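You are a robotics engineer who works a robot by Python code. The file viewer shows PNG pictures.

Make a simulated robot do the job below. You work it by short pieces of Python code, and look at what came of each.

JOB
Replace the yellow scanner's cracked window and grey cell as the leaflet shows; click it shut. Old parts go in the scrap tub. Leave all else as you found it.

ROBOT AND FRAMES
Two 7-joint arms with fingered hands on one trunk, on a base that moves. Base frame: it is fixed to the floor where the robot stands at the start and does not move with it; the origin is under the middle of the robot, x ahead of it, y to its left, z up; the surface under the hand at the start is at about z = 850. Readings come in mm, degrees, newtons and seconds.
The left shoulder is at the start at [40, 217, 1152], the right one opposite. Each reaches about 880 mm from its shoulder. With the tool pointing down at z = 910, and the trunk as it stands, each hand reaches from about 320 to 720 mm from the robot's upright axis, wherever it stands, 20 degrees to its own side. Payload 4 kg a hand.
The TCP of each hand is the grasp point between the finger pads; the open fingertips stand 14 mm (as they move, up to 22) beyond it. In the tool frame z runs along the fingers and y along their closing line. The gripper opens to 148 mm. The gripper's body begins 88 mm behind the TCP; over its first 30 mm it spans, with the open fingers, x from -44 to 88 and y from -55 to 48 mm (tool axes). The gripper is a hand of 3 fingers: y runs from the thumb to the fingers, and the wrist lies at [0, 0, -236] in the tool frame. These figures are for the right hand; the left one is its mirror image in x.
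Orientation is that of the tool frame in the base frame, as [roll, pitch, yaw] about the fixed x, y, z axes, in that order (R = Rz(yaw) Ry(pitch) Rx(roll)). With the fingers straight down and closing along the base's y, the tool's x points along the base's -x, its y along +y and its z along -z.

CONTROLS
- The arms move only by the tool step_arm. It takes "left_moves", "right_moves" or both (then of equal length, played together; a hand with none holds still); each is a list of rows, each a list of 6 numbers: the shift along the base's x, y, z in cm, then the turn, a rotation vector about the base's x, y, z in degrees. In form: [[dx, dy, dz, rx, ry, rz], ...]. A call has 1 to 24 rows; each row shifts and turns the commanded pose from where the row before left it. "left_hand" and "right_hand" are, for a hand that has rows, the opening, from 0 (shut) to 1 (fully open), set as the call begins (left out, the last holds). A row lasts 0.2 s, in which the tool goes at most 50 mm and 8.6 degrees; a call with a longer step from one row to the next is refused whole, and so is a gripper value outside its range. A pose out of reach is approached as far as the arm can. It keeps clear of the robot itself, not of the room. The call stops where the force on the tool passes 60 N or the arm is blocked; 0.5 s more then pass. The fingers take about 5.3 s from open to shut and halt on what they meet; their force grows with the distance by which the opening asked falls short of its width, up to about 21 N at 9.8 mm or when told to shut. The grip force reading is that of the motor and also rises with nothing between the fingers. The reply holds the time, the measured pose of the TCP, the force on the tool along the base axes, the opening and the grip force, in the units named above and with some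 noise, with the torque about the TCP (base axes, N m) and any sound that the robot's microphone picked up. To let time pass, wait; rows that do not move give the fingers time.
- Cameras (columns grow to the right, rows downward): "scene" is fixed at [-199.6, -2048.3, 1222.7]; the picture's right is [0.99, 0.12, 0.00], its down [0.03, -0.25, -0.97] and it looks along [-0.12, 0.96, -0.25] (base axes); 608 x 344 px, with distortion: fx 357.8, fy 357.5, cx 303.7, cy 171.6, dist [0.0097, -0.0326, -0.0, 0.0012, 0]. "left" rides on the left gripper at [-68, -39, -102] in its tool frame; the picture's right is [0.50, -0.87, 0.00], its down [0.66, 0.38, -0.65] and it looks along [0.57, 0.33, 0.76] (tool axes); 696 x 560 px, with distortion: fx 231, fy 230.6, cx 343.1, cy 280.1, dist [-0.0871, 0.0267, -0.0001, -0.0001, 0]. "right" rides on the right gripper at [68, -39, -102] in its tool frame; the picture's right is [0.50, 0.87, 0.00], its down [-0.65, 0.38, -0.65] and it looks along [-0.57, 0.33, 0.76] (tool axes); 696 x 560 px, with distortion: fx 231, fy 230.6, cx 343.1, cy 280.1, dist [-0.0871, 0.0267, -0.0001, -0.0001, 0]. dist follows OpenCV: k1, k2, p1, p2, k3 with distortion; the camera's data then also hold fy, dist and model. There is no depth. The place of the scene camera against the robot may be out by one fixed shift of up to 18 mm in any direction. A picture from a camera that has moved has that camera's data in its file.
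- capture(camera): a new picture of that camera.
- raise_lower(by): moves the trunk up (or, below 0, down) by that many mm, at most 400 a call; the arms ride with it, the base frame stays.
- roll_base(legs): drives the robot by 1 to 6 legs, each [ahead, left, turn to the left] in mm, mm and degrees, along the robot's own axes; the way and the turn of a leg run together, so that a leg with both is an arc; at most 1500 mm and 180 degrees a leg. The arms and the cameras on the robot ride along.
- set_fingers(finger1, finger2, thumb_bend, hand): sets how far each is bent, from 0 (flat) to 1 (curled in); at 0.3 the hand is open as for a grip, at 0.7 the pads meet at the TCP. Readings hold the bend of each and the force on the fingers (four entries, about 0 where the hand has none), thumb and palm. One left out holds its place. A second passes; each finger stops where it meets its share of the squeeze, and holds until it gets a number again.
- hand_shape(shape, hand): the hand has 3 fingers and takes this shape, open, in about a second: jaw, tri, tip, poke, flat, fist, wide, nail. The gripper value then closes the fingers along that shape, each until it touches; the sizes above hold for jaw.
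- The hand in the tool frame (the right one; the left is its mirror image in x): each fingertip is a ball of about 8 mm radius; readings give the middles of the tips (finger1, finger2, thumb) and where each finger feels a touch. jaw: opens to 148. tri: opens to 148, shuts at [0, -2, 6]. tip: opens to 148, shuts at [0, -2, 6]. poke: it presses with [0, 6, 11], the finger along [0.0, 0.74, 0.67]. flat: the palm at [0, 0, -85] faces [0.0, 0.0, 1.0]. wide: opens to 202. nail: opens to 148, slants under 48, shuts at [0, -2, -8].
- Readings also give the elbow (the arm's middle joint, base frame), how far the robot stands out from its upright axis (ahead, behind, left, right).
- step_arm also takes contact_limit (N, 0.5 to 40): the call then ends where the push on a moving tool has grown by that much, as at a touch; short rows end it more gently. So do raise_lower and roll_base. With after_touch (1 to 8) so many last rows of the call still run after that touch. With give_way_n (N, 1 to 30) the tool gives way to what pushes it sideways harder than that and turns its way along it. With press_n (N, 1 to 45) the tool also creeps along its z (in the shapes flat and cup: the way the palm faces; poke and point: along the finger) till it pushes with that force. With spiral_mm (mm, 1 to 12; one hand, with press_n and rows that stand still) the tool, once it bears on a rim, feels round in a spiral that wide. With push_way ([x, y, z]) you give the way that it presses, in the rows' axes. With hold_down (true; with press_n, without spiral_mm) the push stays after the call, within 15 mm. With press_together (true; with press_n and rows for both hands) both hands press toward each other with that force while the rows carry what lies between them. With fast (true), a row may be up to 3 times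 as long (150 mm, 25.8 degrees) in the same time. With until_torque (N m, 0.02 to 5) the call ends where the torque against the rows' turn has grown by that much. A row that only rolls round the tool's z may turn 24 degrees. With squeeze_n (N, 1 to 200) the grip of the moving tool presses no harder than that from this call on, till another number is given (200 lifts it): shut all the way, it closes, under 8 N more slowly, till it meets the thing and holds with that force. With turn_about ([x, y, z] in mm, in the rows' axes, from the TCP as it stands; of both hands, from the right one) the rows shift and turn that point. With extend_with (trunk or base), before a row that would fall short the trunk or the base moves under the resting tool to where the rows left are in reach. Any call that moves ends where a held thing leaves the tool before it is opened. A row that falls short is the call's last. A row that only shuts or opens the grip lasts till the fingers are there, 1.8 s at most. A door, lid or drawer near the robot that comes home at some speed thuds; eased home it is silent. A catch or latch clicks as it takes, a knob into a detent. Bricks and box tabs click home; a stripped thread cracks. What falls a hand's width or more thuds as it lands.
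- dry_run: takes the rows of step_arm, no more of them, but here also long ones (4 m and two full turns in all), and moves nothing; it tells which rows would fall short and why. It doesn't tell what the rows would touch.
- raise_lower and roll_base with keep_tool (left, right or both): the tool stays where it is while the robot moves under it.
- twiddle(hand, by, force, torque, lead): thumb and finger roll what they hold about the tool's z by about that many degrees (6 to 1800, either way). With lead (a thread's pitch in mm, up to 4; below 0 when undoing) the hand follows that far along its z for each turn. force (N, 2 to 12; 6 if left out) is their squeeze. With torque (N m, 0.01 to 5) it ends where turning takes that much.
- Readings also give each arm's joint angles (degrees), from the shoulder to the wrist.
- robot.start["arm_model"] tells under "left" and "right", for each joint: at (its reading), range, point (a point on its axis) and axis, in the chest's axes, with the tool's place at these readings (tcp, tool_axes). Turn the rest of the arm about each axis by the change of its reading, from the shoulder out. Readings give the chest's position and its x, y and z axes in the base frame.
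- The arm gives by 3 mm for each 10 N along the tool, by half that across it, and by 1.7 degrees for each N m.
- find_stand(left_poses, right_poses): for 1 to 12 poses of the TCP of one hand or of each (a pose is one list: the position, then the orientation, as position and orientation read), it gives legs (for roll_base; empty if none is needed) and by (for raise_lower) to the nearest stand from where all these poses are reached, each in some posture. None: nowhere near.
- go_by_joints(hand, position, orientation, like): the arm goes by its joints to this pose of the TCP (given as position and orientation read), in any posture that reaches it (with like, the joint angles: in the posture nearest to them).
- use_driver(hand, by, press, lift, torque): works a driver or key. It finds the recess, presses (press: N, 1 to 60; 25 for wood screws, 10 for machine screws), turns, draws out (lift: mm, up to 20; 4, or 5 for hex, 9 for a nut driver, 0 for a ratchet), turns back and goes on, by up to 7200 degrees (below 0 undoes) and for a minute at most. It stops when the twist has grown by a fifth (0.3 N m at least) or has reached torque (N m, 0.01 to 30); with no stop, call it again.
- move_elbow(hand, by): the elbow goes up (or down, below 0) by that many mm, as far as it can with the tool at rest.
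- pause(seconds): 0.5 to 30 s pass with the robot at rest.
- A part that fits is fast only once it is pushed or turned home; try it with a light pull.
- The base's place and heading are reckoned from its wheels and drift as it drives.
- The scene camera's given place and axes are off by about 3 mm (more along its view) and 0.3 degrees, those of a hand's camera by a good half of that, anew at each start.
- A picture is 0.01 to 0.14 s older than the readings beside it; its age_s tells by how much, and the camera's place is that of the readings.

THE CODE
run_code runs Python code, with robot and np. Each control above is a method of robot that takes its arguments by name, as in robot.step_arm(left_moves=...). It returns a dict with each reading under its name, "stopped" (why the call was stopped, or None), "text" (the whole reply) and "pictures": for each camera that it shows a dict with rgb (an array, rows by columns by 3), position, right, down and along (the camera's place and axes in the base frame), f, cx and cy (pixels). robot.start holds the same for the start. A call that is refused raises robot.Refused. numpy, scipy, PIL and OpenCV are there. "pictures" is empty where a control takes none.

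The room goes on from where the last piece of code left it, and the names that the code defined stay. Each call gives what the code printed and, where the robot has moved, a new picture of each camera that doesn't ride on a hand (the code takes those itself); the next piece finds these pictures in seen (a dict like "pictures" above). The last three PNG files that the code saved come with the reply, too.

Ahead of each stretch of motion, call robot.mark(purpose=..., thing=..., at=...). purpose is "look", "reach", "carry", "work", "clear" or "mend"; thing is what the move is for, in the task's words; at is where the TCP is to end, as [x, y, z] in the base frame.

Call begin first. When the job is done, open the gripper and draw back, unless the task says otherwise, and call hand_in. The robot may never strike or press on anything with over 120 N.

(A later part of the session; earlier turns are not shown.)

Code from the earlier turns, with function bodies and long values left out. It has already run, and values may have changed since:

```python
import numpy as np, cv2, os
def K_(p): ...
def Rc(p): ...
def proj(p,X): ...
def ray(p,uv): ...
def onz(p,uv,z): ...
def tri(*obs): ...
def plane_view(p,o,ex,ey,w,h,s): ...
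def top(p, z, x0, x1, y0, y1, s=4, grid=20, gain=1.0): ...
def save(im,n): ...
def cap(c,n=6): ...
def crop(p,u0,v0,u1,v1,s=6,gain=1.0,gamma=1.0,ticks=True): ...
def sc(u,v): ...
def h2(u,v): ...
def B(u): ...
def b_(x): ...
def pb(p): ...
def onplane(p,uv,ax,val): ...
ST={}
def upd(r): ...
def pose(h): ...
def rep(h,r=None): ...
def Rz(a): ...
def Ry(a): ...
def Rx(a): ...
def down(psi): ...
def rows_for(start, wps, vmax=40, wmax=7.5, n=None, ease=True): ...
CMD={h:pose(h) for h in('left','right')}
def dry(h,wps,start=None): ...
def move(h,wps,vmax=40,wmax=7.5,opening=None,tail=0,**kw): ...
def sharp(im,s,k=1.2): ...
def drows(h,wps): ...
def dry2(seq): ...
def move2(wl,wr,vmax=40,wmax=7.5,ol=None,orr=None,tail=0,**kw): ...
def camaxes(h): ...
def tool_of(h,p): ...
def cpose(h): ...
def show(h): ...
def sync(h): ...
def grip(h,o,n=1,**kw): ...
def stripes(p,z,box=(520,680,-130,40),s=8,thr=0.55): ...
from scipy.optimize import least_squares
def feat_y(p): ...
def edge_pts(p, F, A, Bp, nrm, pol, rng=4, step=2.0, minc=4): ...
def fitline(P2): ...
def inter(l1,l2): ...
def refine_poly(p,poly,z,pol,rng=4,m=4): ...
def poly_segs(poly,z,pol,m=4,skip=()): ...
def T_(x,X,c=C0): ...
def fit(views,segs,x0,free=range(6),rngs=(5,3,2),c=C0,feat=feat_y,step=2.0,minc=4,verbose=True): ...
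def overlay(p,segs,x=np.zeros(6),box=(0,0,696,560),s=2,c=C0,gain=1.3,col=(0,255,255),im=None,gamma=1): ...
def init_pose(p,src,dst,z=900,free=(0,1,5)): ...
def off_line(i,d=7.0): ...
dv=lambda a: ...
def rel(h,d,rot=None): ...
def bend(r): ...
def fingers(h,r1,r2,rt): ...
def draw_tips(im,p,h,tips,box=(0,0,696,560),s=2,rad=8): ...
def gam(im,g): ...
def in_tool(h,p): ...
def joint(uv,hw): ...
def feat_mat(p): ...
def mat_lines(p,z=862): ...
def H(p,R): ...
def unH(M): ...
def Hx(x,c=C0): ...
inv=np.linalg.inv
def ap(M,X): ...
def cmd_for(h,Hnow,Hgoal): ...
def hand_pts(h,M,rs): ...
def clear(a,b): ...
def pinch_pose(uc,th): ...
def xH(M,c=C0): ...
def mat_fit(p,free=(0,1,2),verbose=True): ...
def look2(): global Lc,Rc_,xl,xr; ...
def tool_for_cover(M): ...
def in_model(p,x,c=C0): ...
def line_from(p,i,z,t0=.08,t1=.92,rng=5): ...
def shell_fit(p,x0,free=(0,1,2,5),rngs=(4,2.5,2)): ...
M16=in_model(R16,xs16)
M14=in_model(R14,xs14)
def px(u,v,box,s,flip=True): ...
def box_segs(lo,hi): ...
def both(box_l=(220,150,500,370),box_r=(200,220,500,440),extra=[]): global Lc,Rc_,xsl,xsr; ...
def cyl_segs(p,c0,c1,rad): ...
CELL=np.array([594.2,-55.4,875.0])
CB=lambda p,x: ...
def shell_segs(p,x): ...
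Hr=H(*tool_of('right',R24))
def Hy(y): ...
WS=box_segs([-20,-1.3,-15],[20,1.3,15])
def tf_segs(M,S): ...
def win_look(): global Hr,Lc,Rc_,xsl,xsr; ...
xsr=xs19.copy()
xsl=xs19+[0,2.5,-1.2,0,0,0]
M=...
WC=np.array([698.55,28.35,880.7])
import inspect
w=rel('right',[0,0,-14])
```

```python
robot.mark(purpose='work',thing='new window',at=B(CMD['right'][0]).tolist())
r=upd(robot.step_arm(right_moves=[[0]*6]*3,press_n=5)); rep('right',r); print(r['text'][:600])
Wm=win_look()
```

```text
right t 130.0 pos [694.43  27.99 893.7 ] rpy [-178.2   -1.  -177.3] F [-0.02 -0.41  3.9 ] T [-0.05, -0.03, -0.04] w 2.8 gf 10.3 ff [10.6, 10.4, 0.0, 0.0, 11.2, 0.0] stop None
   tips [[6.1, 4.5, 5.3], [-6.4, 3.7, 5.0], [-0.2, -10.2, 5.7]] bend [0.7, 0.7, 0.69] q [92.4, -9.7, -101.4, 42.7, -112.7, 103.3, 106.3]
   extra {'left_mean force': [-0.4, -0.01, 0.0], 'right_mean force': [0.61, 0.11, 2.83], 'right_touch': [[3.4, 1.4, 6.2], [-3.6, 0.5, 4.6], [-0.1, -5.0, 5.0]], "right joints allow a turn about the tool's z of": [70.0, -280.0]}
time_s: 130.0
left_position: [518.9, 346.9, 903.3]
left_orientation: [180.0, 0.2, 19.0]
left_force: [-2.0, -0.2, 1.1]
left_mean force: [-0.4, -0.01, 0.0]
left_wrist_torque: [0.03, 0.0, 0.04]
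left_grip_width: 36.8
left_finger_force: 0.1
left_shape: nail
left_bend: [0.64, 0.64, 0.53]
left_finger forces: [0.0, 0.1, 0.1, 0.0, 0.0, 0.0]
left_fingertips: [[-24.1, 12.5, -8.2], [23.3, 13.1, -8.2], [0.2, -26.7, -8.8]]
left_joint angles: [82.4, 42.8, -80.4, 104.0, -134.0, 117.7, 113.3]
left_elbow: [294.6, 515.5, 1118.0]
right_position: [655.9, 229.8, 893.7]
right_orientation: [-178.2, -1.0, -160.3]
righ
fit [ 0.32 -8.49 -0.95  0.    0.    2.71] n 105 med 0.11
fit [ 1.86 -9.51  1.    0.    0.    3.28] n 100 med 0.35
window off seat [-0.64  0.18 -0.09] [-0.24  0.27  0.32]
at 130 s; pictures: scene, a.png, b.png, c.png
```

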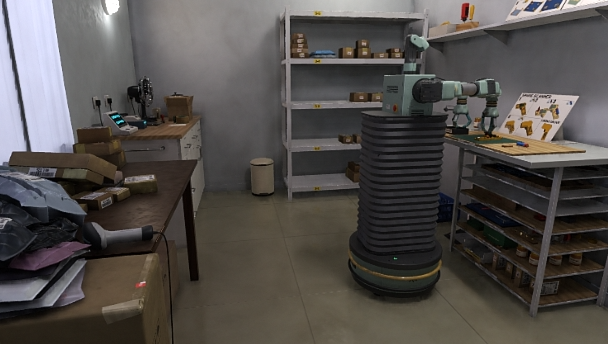

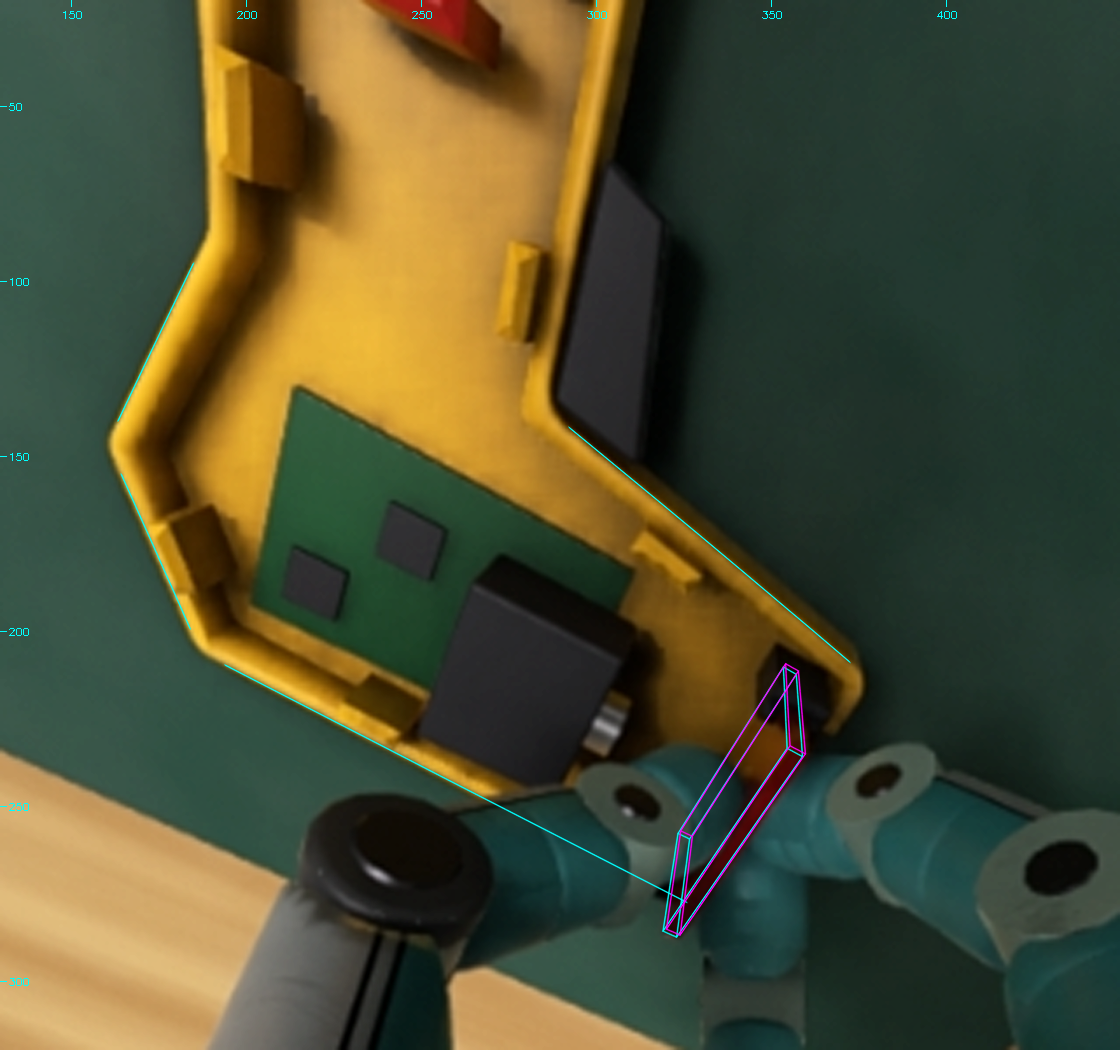

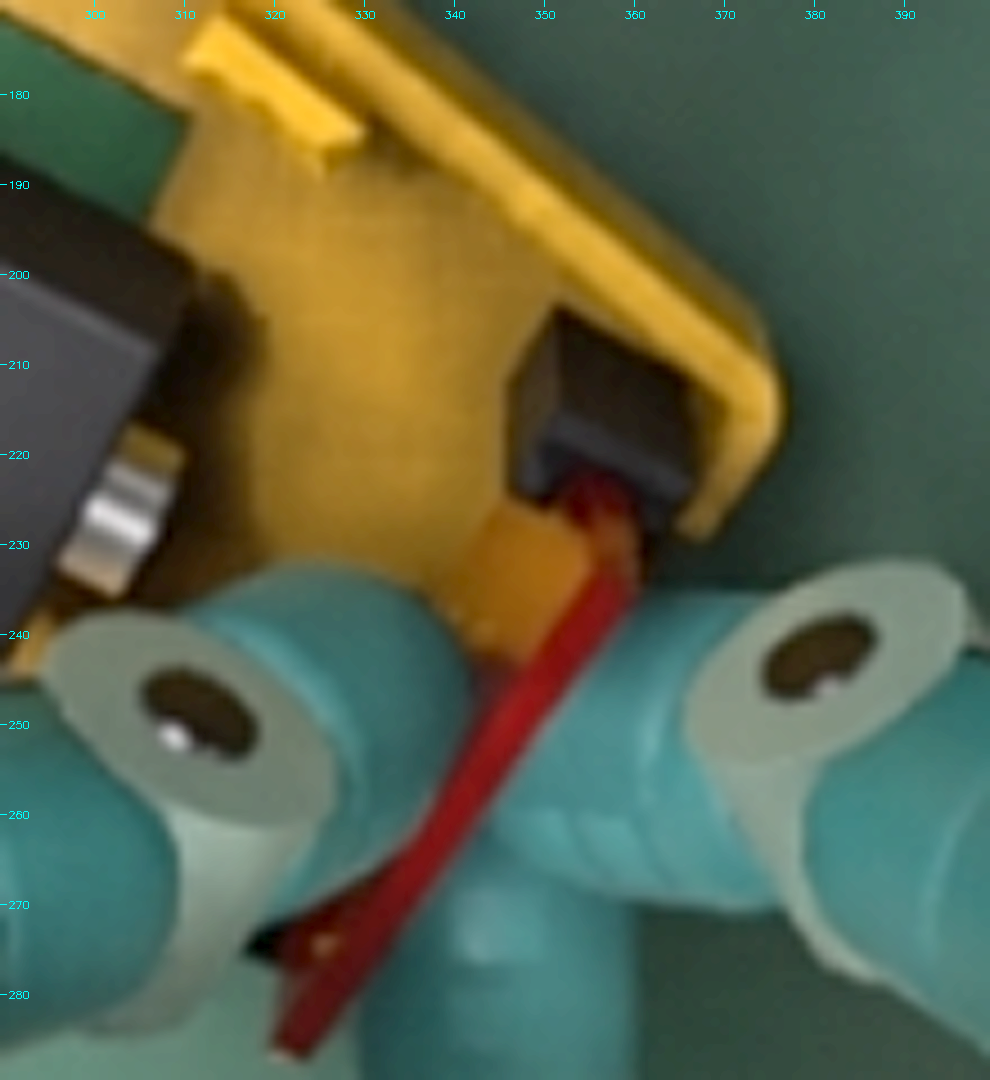

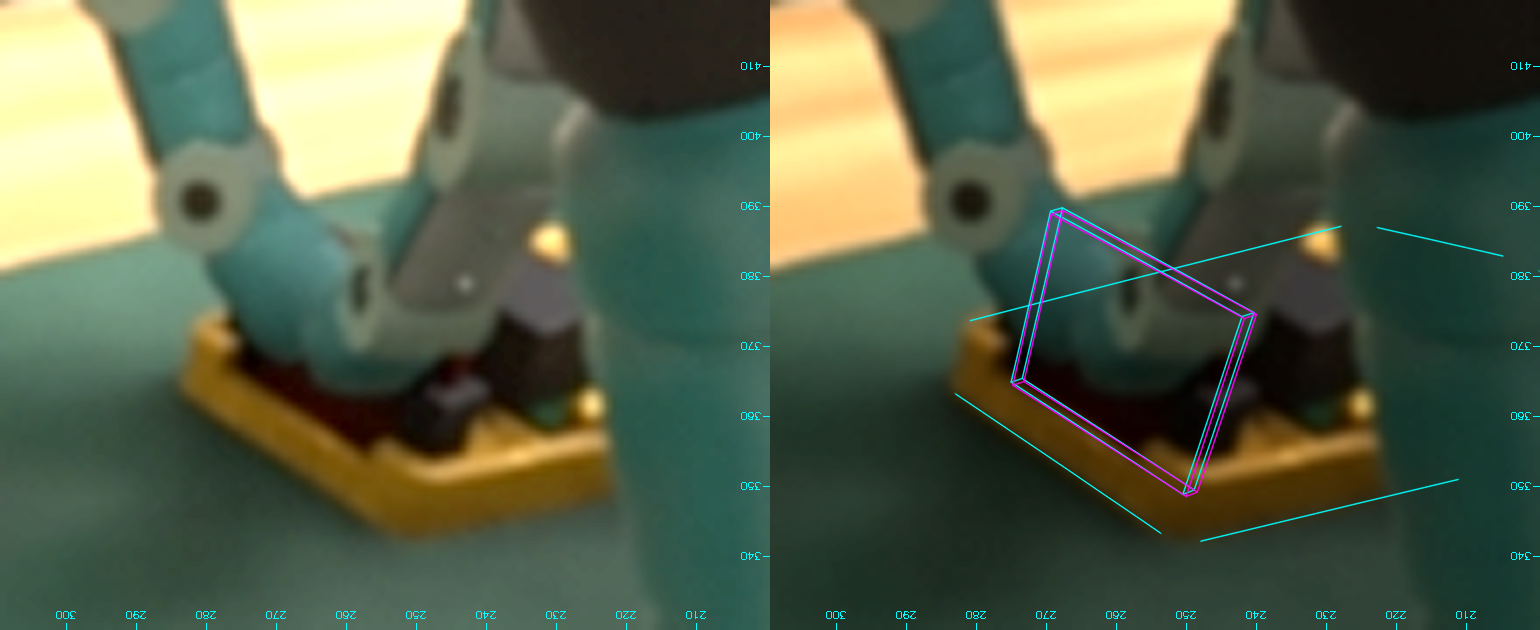

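```python
CMD['right']=(CMD['right'][0]+[0,0,-1.0],CMD['right'][1])
print(CMD['right'][0],pose('right')[0])
Ml=H(*CMD['left']); Mr=H(CMD['right'][0]+[0,0,42],CMD['right'][1])
print(clear(hand_pts('right',Mr,(82,82,82)),hand_pts('left',Ml,(27,27,27))))
NC=np.array([674,-277,871.])
dry('right',[rel('right',[0,0,42]),(NC+[-6,0,50],down(-90)),(NC+[-6,0,0],down(-90)),(NC+[-6,0,50],down(-90)),(T_(xsr,CELL)+[0,6,45],down(12)),(T_(xsr,CELL)+[0,6,0],down(12))])
```

```text
[694.61  28.25 893.1 ] [694.43  27.99 893.7 ]
[(55.9, 'wrist', 'wrist'), (69.1, 'f1', 'f2'), (71.1, 'f1', 'palm'), (73.9, 'palm', 'wrist')]
every row is in reach
right fingertips at the last pose, as now bent (base frame): [[580.0, 117.0, 869.0], [591.0, 123.0, 869.0], [592.0, 108.0, 868.0]]
at 130 s; pictures: scene
```

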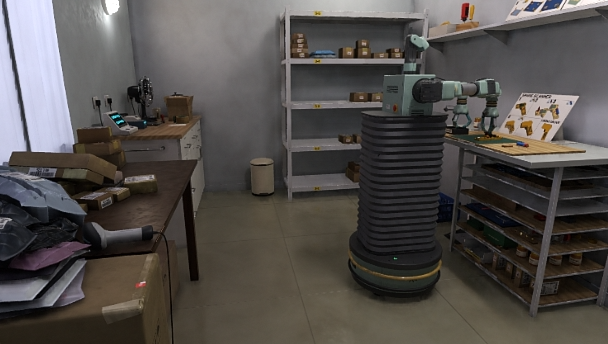

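```python
w=rel('right',[0,0,42])
robot.mark(purpose='clear',thing='new window',at=B(w[0]).tolist())
r=grip('right',0.10,1)
if ST['right_grip_width']>9:
    r=move('right',[w],vmax=14)
    Lc=pb(cap('left'));Rc_=pb(cap('right'))
    xsr=shell_fit(Rc_,xsr); xsl=shell_fit(Lc,xsl,(0,1,5))
    S=tf_segs(H(WC,np.eye(3)),WS)
    bx=(280,150,400,290); save(np.hstack([overlay(Rc_,shell_segs(Rc_,xsr)+S,xsr,bx,6,gain=1.6),crop(Rc_,*bx,6,2,.8)]),'a.png')
    bl=(200,330,310,420); save(np.hstack([overlay(Lc,shell_segs(Lc,xsl)+S,xsl,bl,7,gain=1.6),crop(Lc,*bl,7,2,.8)])[::-1,::-1].copy(),'c.png')
```

```text
right t 132.3 pos [694.18  27.86 894.4 ] rpy [-178.2   -1.2 -177.4] F [ 0.7  -0.11  0.3 ] T [0.03, 0.03, 0.0] w 15.4 gf 0.1 ff [0.1, 0.1, 0.1, 0.0, 0.0, 0.0] stop None
   tips [[13.3, 8.3, 5.4], [-12.7, 7.7, 5.8], [-0.2, -15.0, 5.2]] bend [0.66, 0.66, 0.66] q [92.5, -9.6, -101.4, 43.0, -112.6, 103.4, 106.4]
   extra {'left_mean force': [-0.05, -0.18, 0.07], 'right_mean force': [0.03, -0.01, 0.01], "right joints allow a turn about the tool's z of": [70.0, -280.0]}
right t 133.6 pos [695.55  28.59 934.  ] rpy [-178.2   -1.2 -177.4] F [-0.52 -0.68  0.4 ] T [-0.02, -0.03, 0.0] w 15.1 gf 0.0 ff [0.0, 0.1, 0.0, 0.1, 0.0, 0.0] stop None
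   tips [[13.3, 8.3, 5.4], [-12.7, 7.7, 5.8], [-0.2, -15.0, 5.2]] bend [0.66, 0.66, 0.66] q [96.5, -9.7, -101.2, 42.8, -111.3, 107.1, 104.3]
   extra {"right joints allow a turn about the tool's z of": [70.0, -270.0]}
fit [-0.11 -7.26  0.33  0.    0.    2.73] n 124 med 0.1
fit [ 1.75 -9.77  1.    0.    0.    3.18] n 106 med 0.34
at 134 s; pictures: scene, a.png, c.png
```

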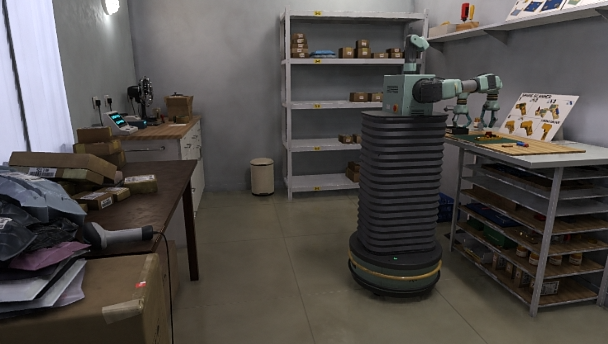

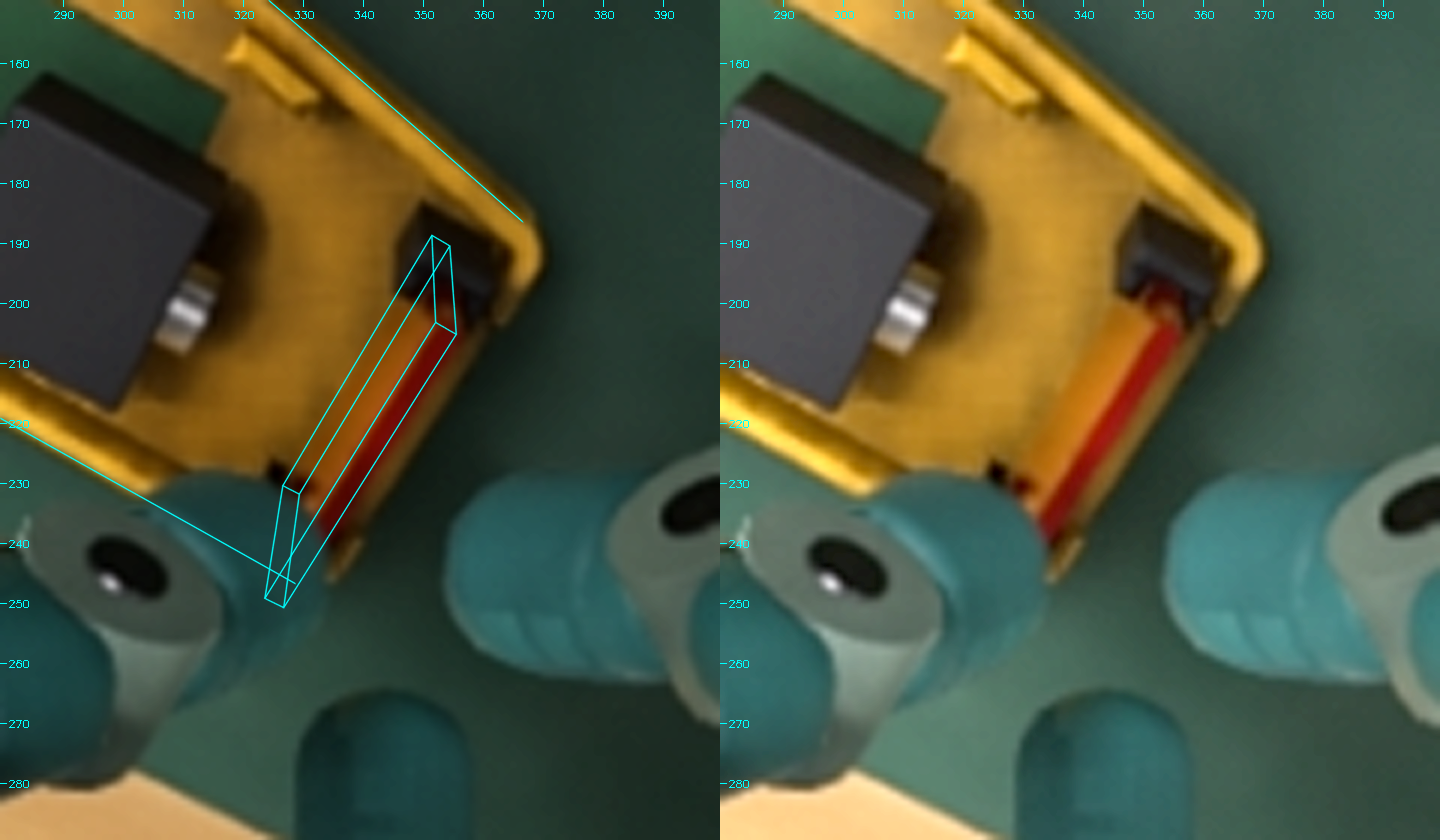

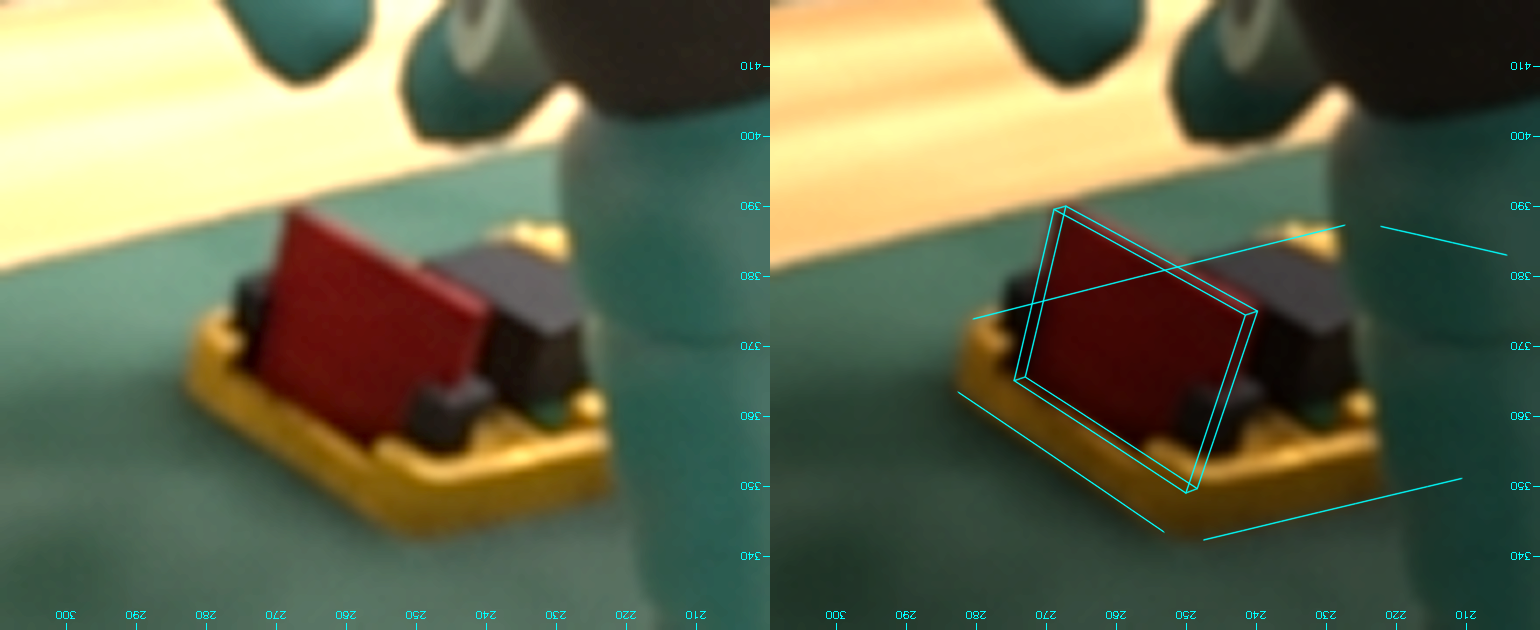

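```python
sync('right')
robot.mark(purpose='reach',thing='new blue cell',at=B(NC+[6,0,0]).tolist())
r=upd(robot.hand_shape(shape='nail',hand='right')); rep('right',r)
r=move('right',[(NC+[6,0,48],down(-90))],vmax=30,wmax=6,opening=44/148)
Rc_=pb(cap('right')); show('right')
save(crop(Rc_,0,0,696,560,2,1.3),'a.png')
save(top(Rc_,871,600,750,-350,-200,6,10,1.4),'b.png')
```

```text
right t 134.5 pos [695.71  28.44 934.2 ] rpy [-178.2   -1.2 -177.4] F [-0.72 -0.3   0.5 ] T [0.02, 0.02, 0.02] w 141.0 gf 0.0 ff [0.0, 0.0, 0.0, 0.0, 0.0, 0.1] stop None
   tips [[69.6, 40.3, 7.1], [-69.7, 39.6, 7.2], [-0.4, -81.1, 7.5]] bend [0.31, 0.31, 0.32] q [96.5, -9.7, -101.2, 42.8, -111.3, 107.1, 104.3]
right t 139.2 pos [ 681.7  -277.33  917.8 ] rpy [-179.8    0.2   90.1] F [0.18 0.26 0.6 ] T [0.02, 0.03, 0.0] w 42.9 gf 0.0 ff [0.0, 0.0, 0.0, 0.0, 0.0, 0.1] stop None
   tips [[26.4, 14.4, -8.9], [-26.4, 15.2, -8.8], [-0.4, -29.8, -8.4]] bend [0.62, 0.62, 0.51] q [78.0, 33.8, -66.4, 79.4, -151.8, 132.0, 173.1]
   extra {"right joints allow a turn about the tool's z of": [0.0, -360.0]}
right cam-derived [682.06, -277.94, 918.13] lean/yaw [-89.84, 0.24, -0.25] cmd [ 680. -277.  919.]
at 139 s; pictures: scene, a.png, b.png
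```

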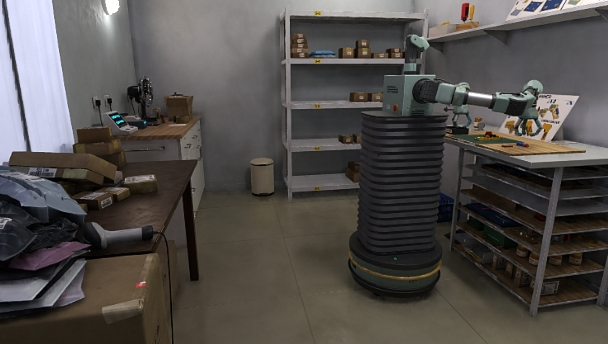

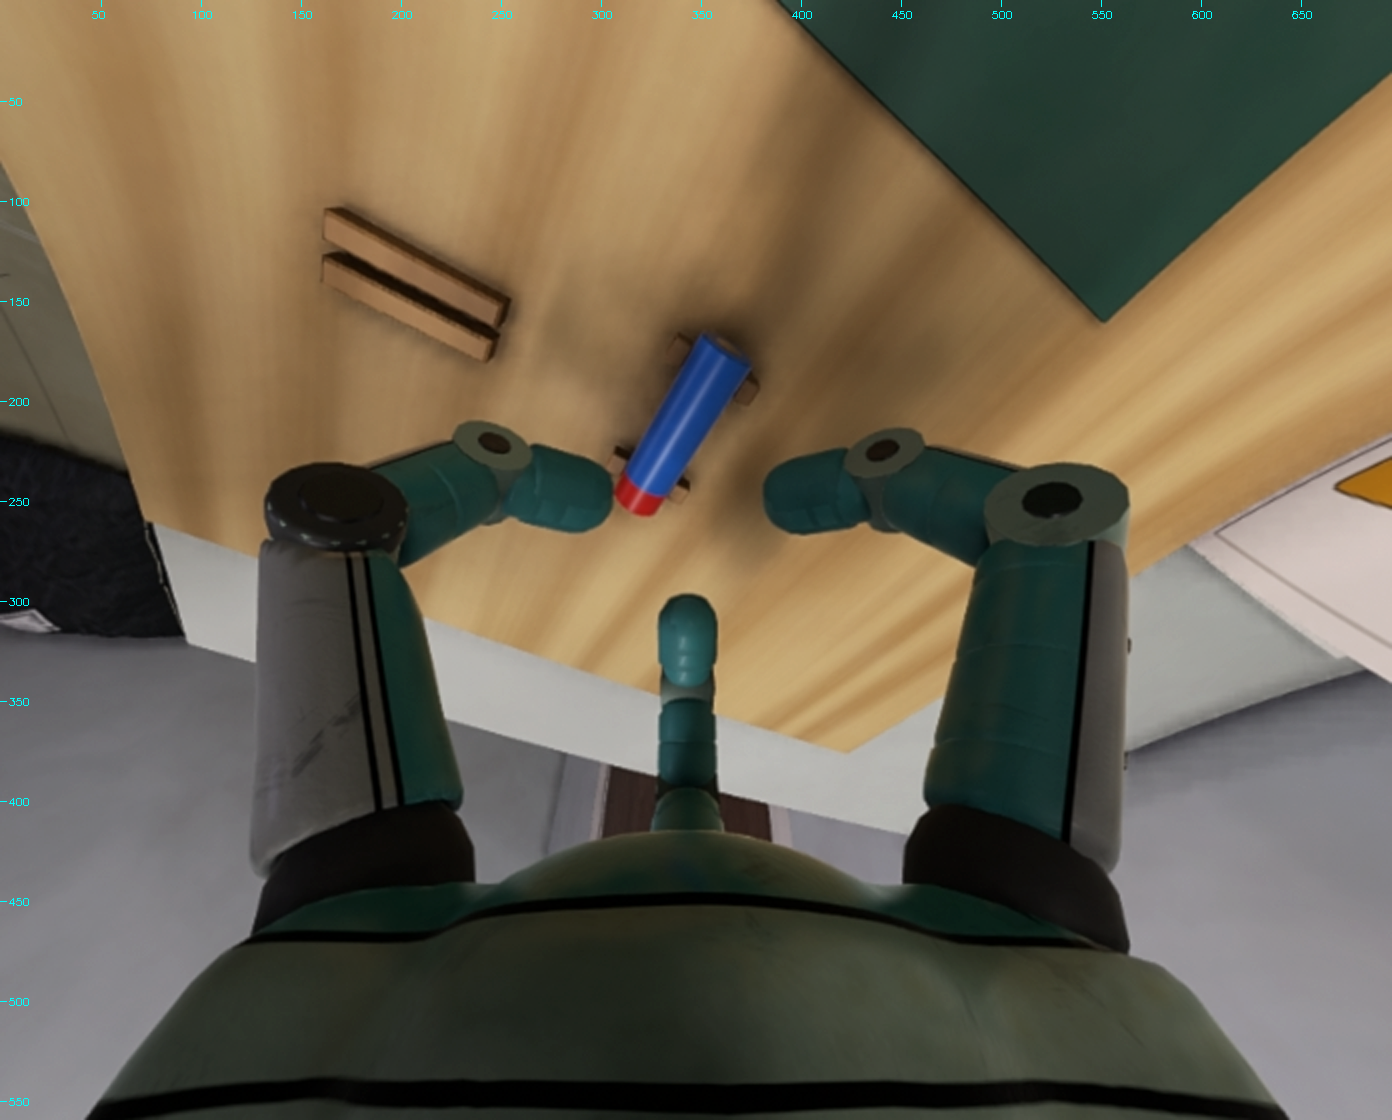

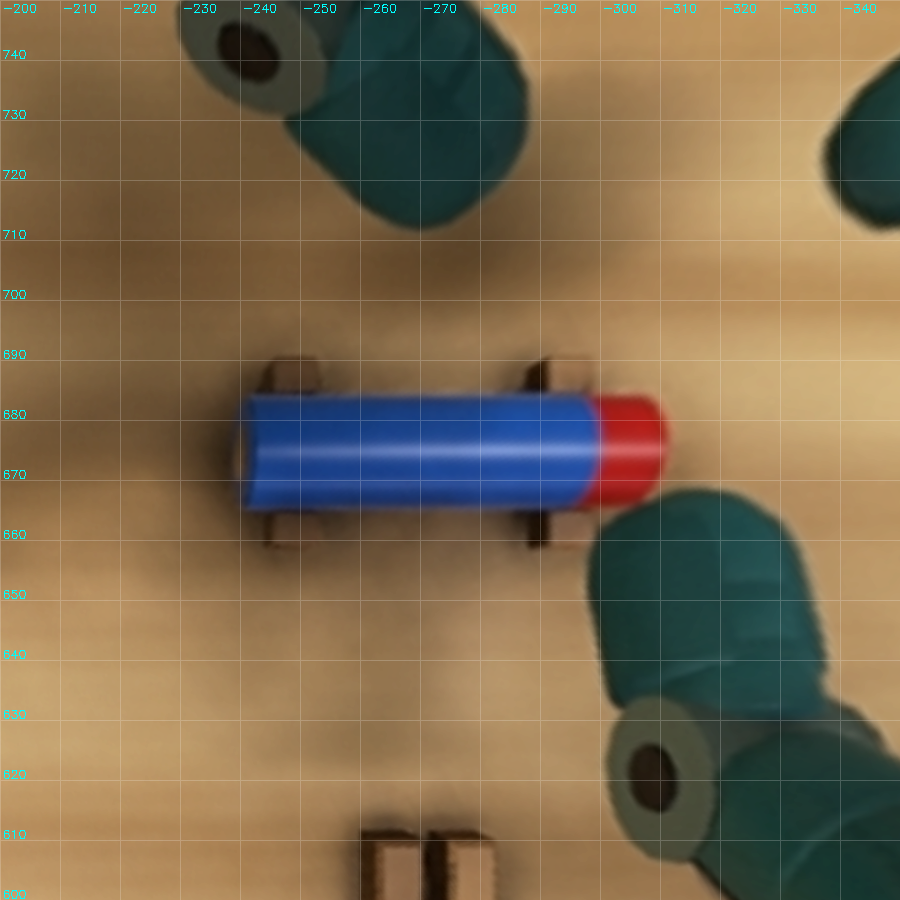

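```python
def feat_b(p):
    a=p['rgb'].astype(np.float32); return a[...,2]-a[...,0]
def feat_g(p): return p['rgb'].astype(np.float32)[...,1]
c=np.array([674.7,-274.8,870.5]); a=np.array([0,-1,0.])
bx=(295,155,390,270)
S=cyl_segs(Rc_,c-32.5*a,c+32.5*a,9)
BL=[]
for su in(1,-1):
    for sv in(1,-1):
        P=[c+[su*x,sv*y,0] for x,y in((9.5,19),(15.5,19),(15.5,27),(9.5,27))]
        for i in range(4):
            A=P[i].copy();Bq=P[(i+1)%4].copy();A[2]=Bq[2]=868; BL.append((A,Bq,None,0)); A2=A.copy();A2[2]=861.5; BL.append((A,A2,None,0))
save(np.hstack([overlay(Rc_,S+BL,box=bx,s=9,gain=1.6),crop(Rc_,*bx,9,1.8,.8)]),'a.png')
```

```text
at 139 s; pictures: a.png
```

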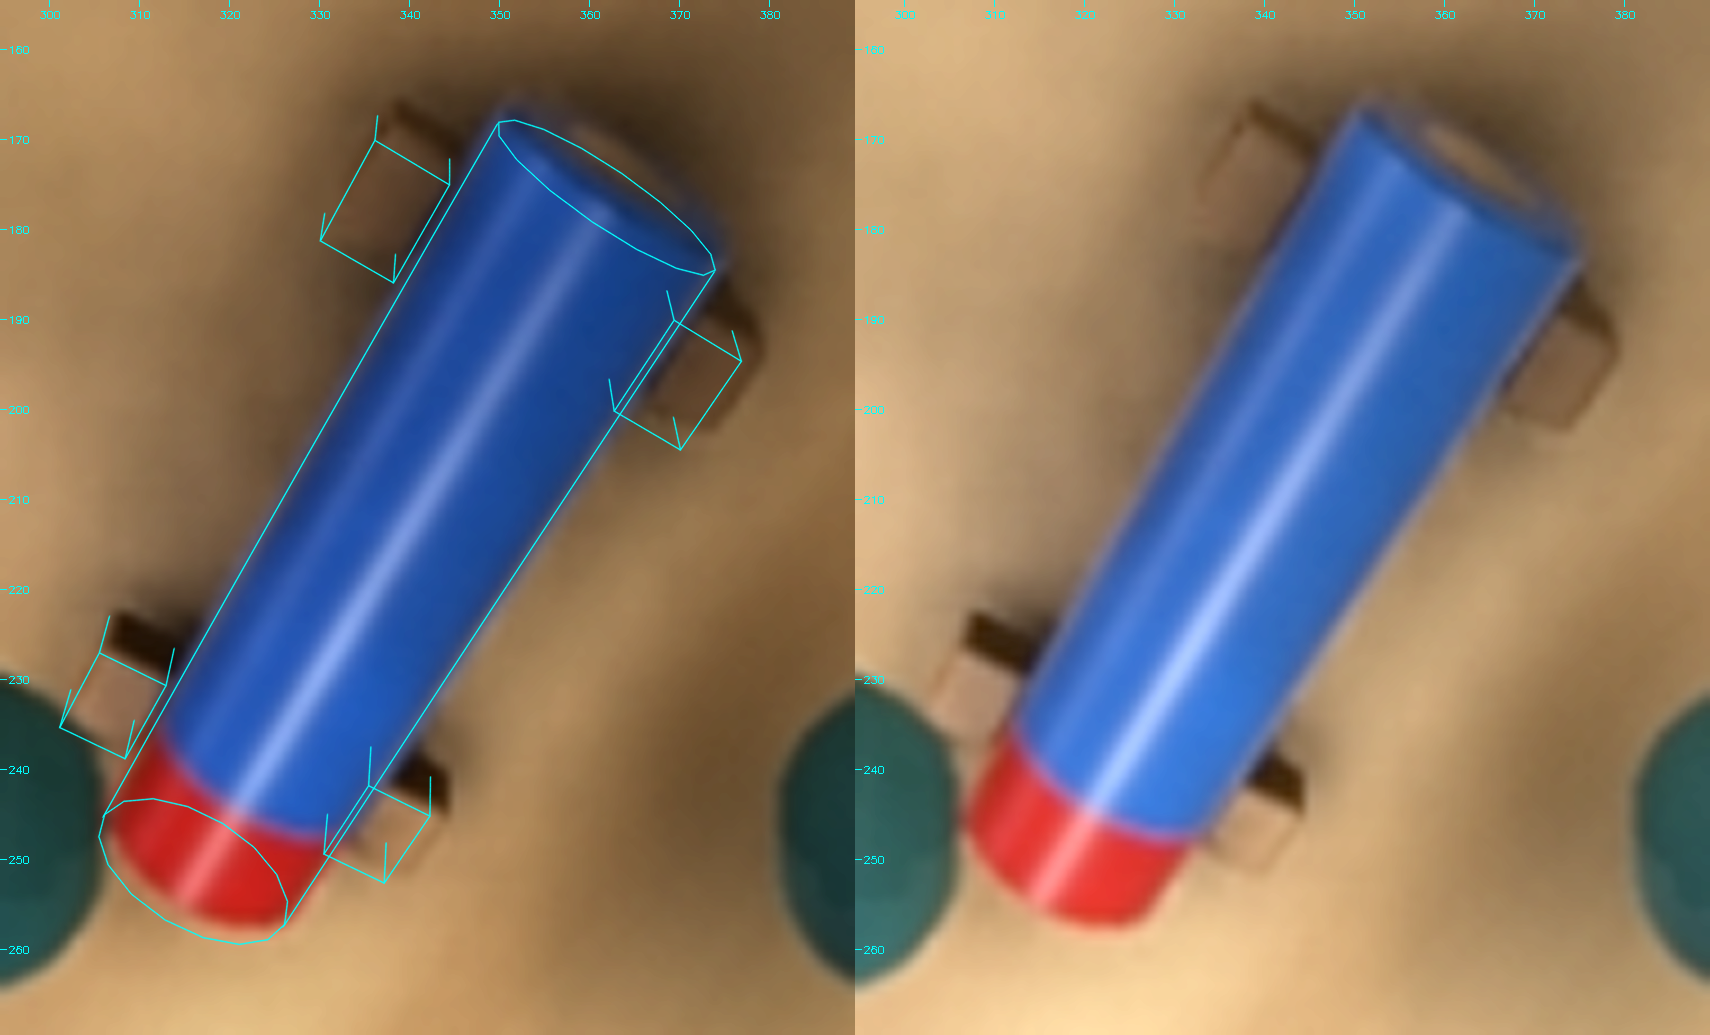

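```python
def feat_c(p):
    a=p['rgb'].astype(np.float32); return a.mean(-1)
def cell_ax(z): 
    y,t=np.radians(z[3:5]); return np.array([np.cos(y)*np.cos(t),np.sin(y)*np.cos(t),np.sin(t)])
def cell_edges(p,z,L=32.5,rad=9):
    c=z[:3];a=cell_ax(z); S=cyl_segs(p,c-L*a,c+L*a,rad); E=[]
    for A,Bq,o,_ in S[:2]:
        E.append((A+2*a,Bq-13*a,o,-1,'b')); E.append((Bq-9*a,Bq-1*a,o,-1,'r'))
    for i in(0,1,2,13,14,15):
        E.append((S[2+i][0],S[2+i][1],-a,-1,'B')); E.append((S[18+i][0],S[18+i][1],a,-1,'r'))
    return E
def cell_fit(p,z0,free=(0,1,2,3),rngs=(4,2.5,2),mask=None,L=32.5):
    a=p['rgb'].astype(np.float32); F={'b':a[...,2]-a[...,1],'B':a[...,2],'r':a[...,0]-1.6*a[...,1]}
    z=np.array(z0,float); free=list(free)
    for rng in rngs:
        obs=[(i,t,uv,nn) for i,(A,Bq,o,pol,k) in enumerate(cell_edges(p,z,L)) for t,uv,nn in edge_pts(p,F[k],A,Bq,o,pol,rng,1.5,3) if mask is None or mask(uv)]
        def res(y):
            q=z.copy();q[free]=y;E=cell_edges(p,q,L)
            return np.array([(proj(p,E[i][0]+(E[i][1]-E[i][0])*t)-uv)@nn for i,t,uv,nn in obs])
        s=least_squares(res,z[free],loss='cauchy',f_scale=.4); z[free]=s.x
    print('cell',z,'n',len(s.fun),'med',round(np.median(abs(s.fun)),2)); return z
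def cell_S(p,z): return cyl_segs(p,z[:3]-32.5*cell_ax(z),z[:3]+32.5*cell_ax(z),9)
zc=cell_fit(Rc_,[675.1,-273.5,870.5,-90,0]); zc2=cell_fit(Rc_,[675.1,-273.5,870.5,-90,0],(0,1,3))
BL2=[(A+zc2[:3]-c,Bq+zc2[:3]-c,None,0) for A,Bq,_,_ in BL]
save(np.hstack([overlay(Rc_,cell_S(Rc_,zc),box=bx,s=9,gain=1.6),overlay(Rc_,cell_S(Rc_,zc2)+BL2,box=bx,s=9,gain=1.6)]),'a.png')
R1=Rc_
```

```text
cell [ 674.75 -273.2   870.58  -89.76    0.  ] n 100 med 0.24
cell [ 674.76 -273.23  870.5   -89.77    0.  ] n 100 med 0.24
at 139 s; pictures: a.png
```

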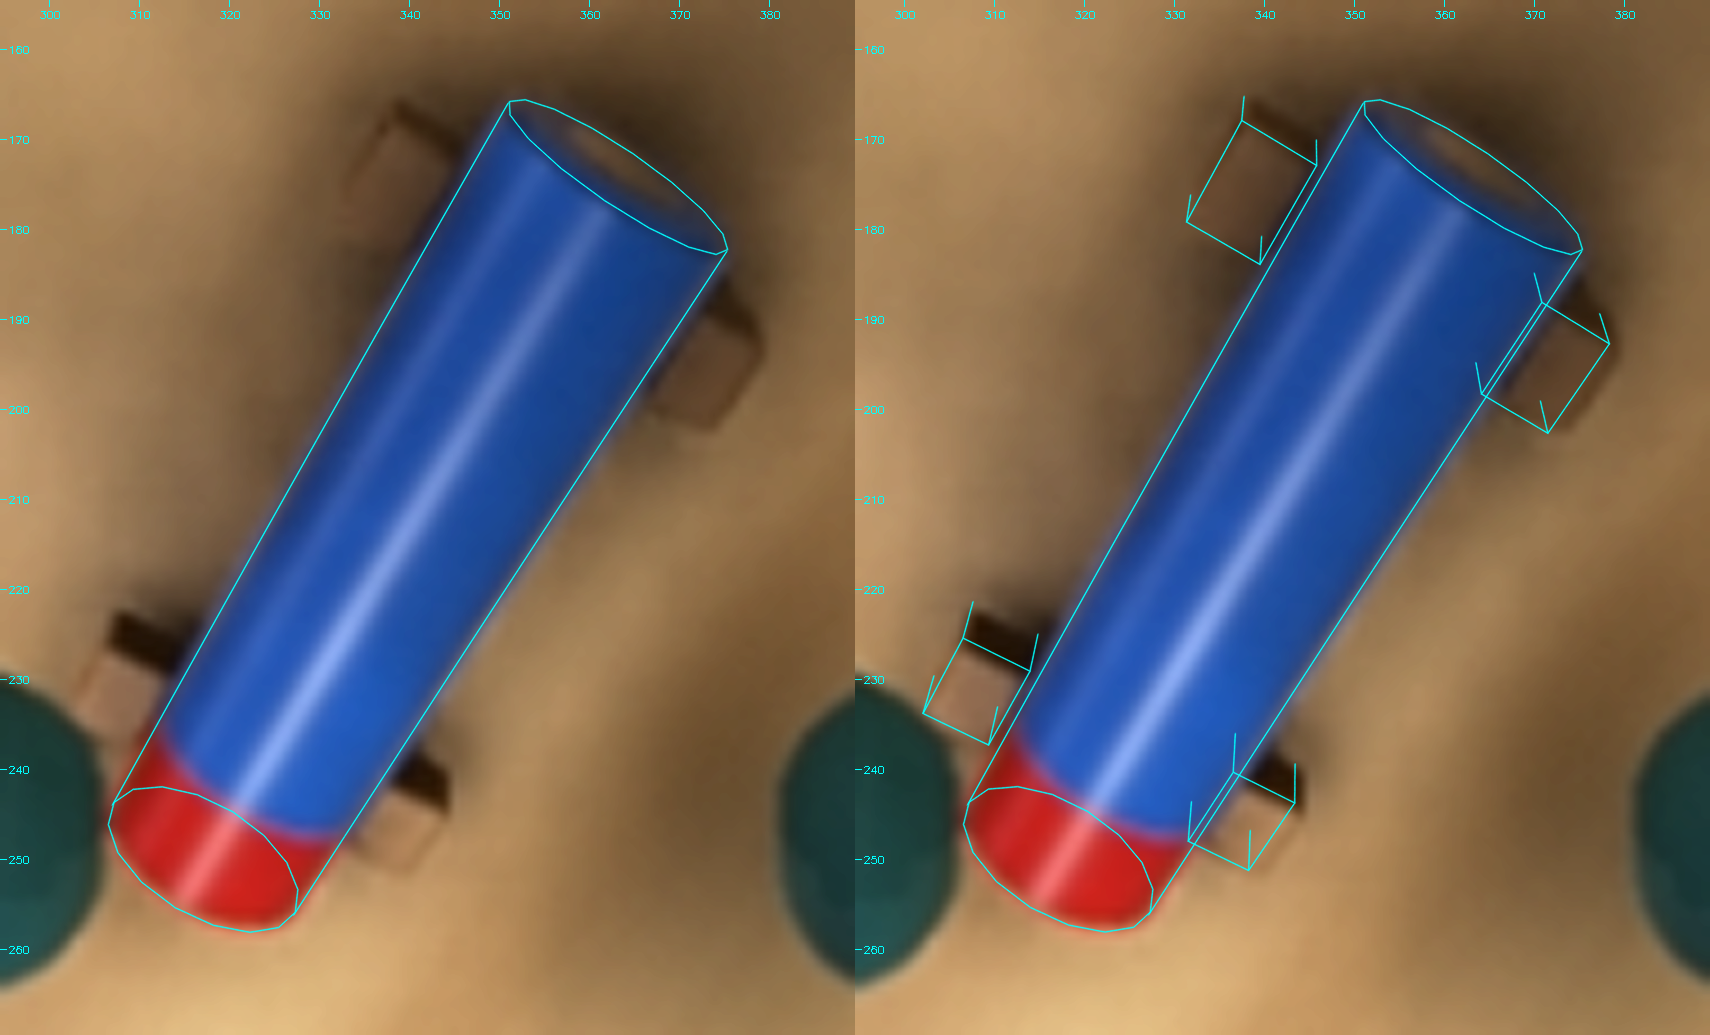

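```python
pics={k:v for k,v in globals().items() if isinstance(v,dict) and 'rgb' in v and 'position' in v}
for k,v in pics.items(): print(k,np.round(v['position']),v['rgb'].shape)
```

```text
p [462. -83. 991.] (560, 696, 3)
S0 [ -200. -2048.  1223.] (344, 608, 3)
R0 [ 455. -117. 1189.] (560, 696, 3)
L0 [ 488.  196. 1124.] (560, 696, 3)
S0b [ -790. -1900.  1223.] (344, 608, 3)
R0b [ 401. -245. 1189.] (560, 696, 3)
L0b [ 524.   45. 1124.] (560, 696, 3)
R1 [ 643. -210. 1020.] (560, 696, 3)
L1 [ 591.  155. 1127.] (560, 696, 3)
R2 [ 681.  -31. 1124.] (560, 696, 3)
R3 [ 584. -347. 1102.] (560, 696, 3)
L3 [ 673.  -75. 1049.] (560, 696, 3)
L4 [674. -73. 995.] (560, 696, 3)
R4 [ 584. -347. 1102.] (560, 696, 3)
L5 [674. -73. 995.] (560, 696, 3)
R5 [ 584. -347. 1102.] (560, 696, 3)
L6 [674. -72. 995.] (560, 696, 3)
R6 [ 584. -347. 1102.] (560, 696, 3)
L7 [ 744.  -77. 1027.] (560, 696, 3)
L8 [743. -81. 997.] (560, 696, 3)
L9 [742. -81. 998.] (560, 696, 3)
R9 [ 584. -347. 1102.] (560, 696, 3)
L10 [742. -81. 998.] (560, 696, 3)
R10 [ 584. -347. 1102.] (560, 696, 3)
L11 [ 744.  -79. 1006.] (560, 696, 3)
R11 [ 584. -347. 1102.] (560, 696, 3)
S11 [ -790. -1901.  1223.] (344, 608, 3)
TL [ -68.  -39. -102.] (560, 696, 3)
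TR [  68.  -39. -102.] (560, 696, 3)
L12 [ 709. -114. 1010.] (560, 696, 3)
R12 [462. -83. 991.] (560, 696, 3)
L13 [ 709. -114. 1010.] (560, 696, 3)
R13 [491. -91. 947.] (560, 696, 3)
Lc [ 529.  217. 1006.] (560, 696, 3)
Rc_ [ 643. -210. 1020.] (560, 696, 3)
L14 [ 769. -110. 1062.] (560, 696, 3)
R14 [ 461.  -91. 1021.] (560, 696, 3)
L15 [708. 302. 963.] (560, 696, 3)
R15 [ 724. -190. 1050.] (560, 696, 3)
L16 [708. 302. 963.] (560, 696, 3)
R16 [ 723. -190. 1051.] (560, 696, 3)
M16 [ 713. -187. 1049.] (560, 696, 3)
M14 [ 458.  -72. 1022.] (560, 696, 3)
L17 [ 624.   57. 1039.] (560, 696, 3)
R17 [ 771. -175.  995.] (560, 696, 3)
R18 [ 769. -174.  978.] (560, 696, 3)
M17 [ 760. -177.  994.] (560, 696, 3)
R19 [ 770. -175. 1011.] (560, 696, 3)
L20 [ 528.  216. 1006.] (560, 696, 3)
R20 [ 515. -312. 1031.] (560, 696, 3)
L21 [ 528.  216. 1007.] (560, 696, 3)
R21 [ 515. -312. 1031.] (560, 696, 3)
R22 [ 519. -314.  995.] (560, 696, 3)
R23 [ 520. -313.  994.] (560, 696, 3)
R24 [ 517. -314. 1039.] (560, 696, 3)
M19 [ 763. -173. 1009.] (560, 696, 3)
M18 [ 760. -177.  976.] (560, 696, 3)
M [ 636.   -2. 1030.] (560, 696, 3)
at 139 s; pictures: none, as the robot has not moved
```

```python
ims=[top(q,876,535,680,-100,-10,6,10,1.5) for q in (M16,M14,M)]
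save(np.hstack(ims),'a.png')
```

```text
at 139 s; pictures: a.png
```

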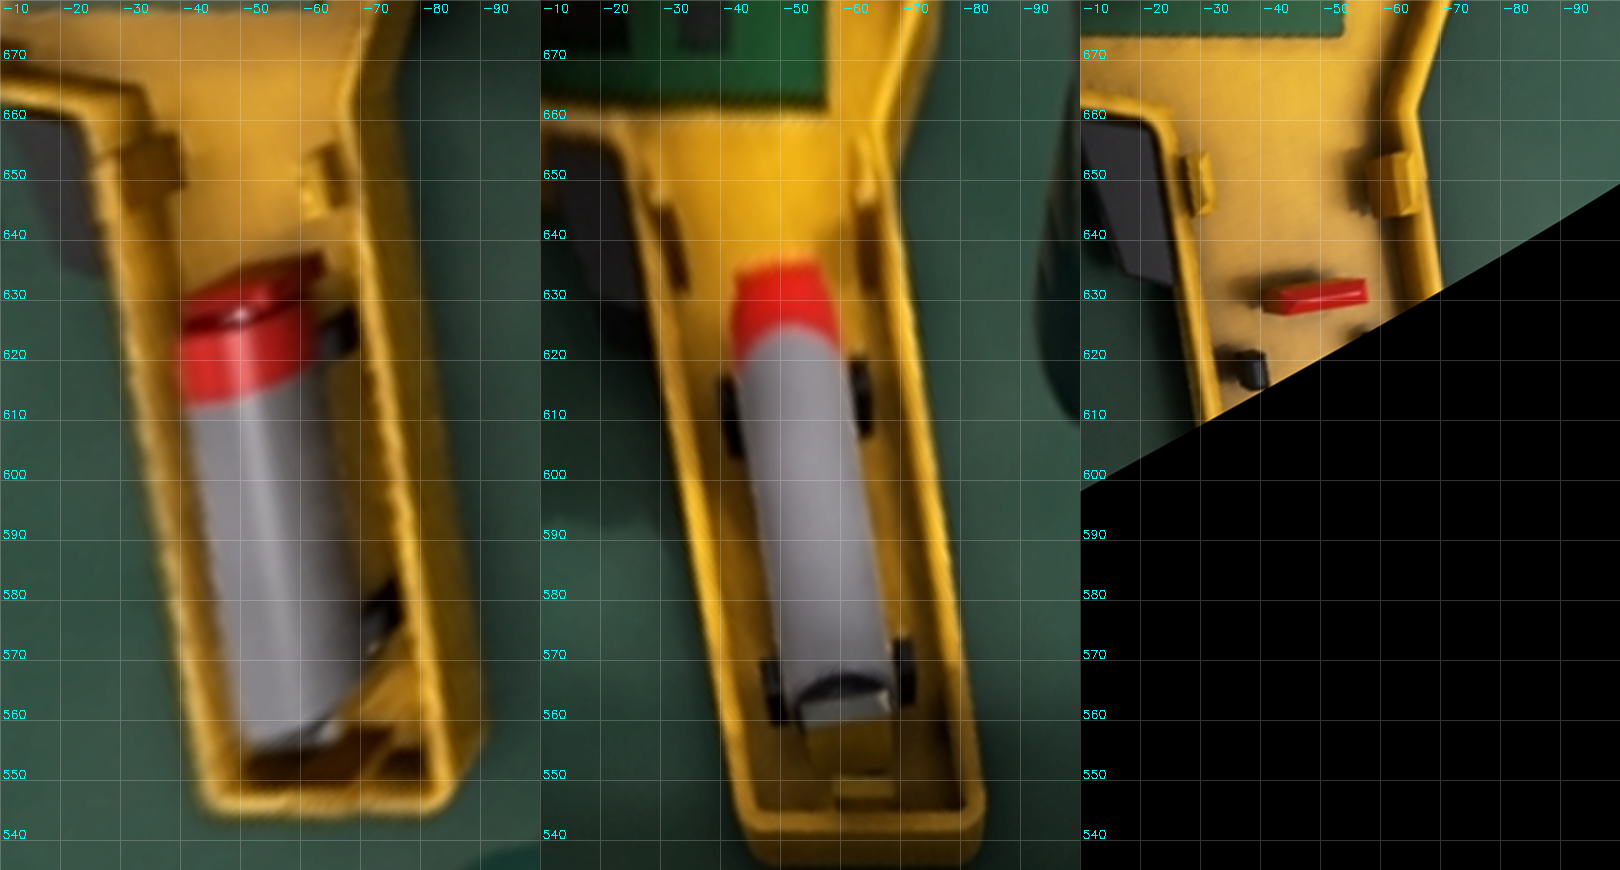

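```python
def cell_look(z0,free=(0,1,2,3),bx=(270,160,420,320),s=6):
    global Rc_,Hr
    Rc_=pb(cap('right')); Hr=H(*tool_of('right',Rc_))
    z=cell_fit(Rc_,z0,free); a=Hr[:3,:3].T@cell_ax(z)
    print('cell in tool',ap(inv(Hr),z[:3]),'axis',np.round(a,4))
    save(np.hstack([overlay(Rc_,cell_S(Rc_,z),box=bx,s=s,gain=1.6),crop(Rc_,*bx,s,1.8,.8)]),'a.png'); return z
Hr=H(*tool_of('right',Rc_))
G=H(zc2[:3]+[6.2,0,8],down(-89.8))
robot.mark(purpose='reach',thing='new blue cell',at=B(zc2[:3]+[6.2,0,-0.5]).tolist())
r=move('right',[cmd_for('right',Hr,G)],vmax=14,tail=1)
zc=cell_look(zc2)
```

```text
right t 140.7 pos [ 678.73 -272.34  878.2 ] rpy [179.8  -0.2  90. ] F [ 0.9  -0.48  0.1 ] T [0.0, 0.0, 0.01] w 42.9 gf 0.1 ff [0.0, 0.1, 0.1, 0.1, 0.1, 0.0] stop None
   tips [[26.4, 14.4, -8.9], [-26.4, 15.2, -8.8], [-0.4, -29.8, -8.4]] bend [0.62, 0.62, 0.51] q [71.4, 33.0, -62.3, 80.7, -155.8, 129.9, 174.1]
   extra {"right joints allow a turn about the tool's z of": [0.0, -360.0]}
cell [ 675.44 -271.72  871.6   -89.88    0.  ] n 96 med 0.11
cell in tool [ 0.45 -4.54  5.98] axis [-1.  0. -0.]
at 141 s; pictures: scene, a.png
```

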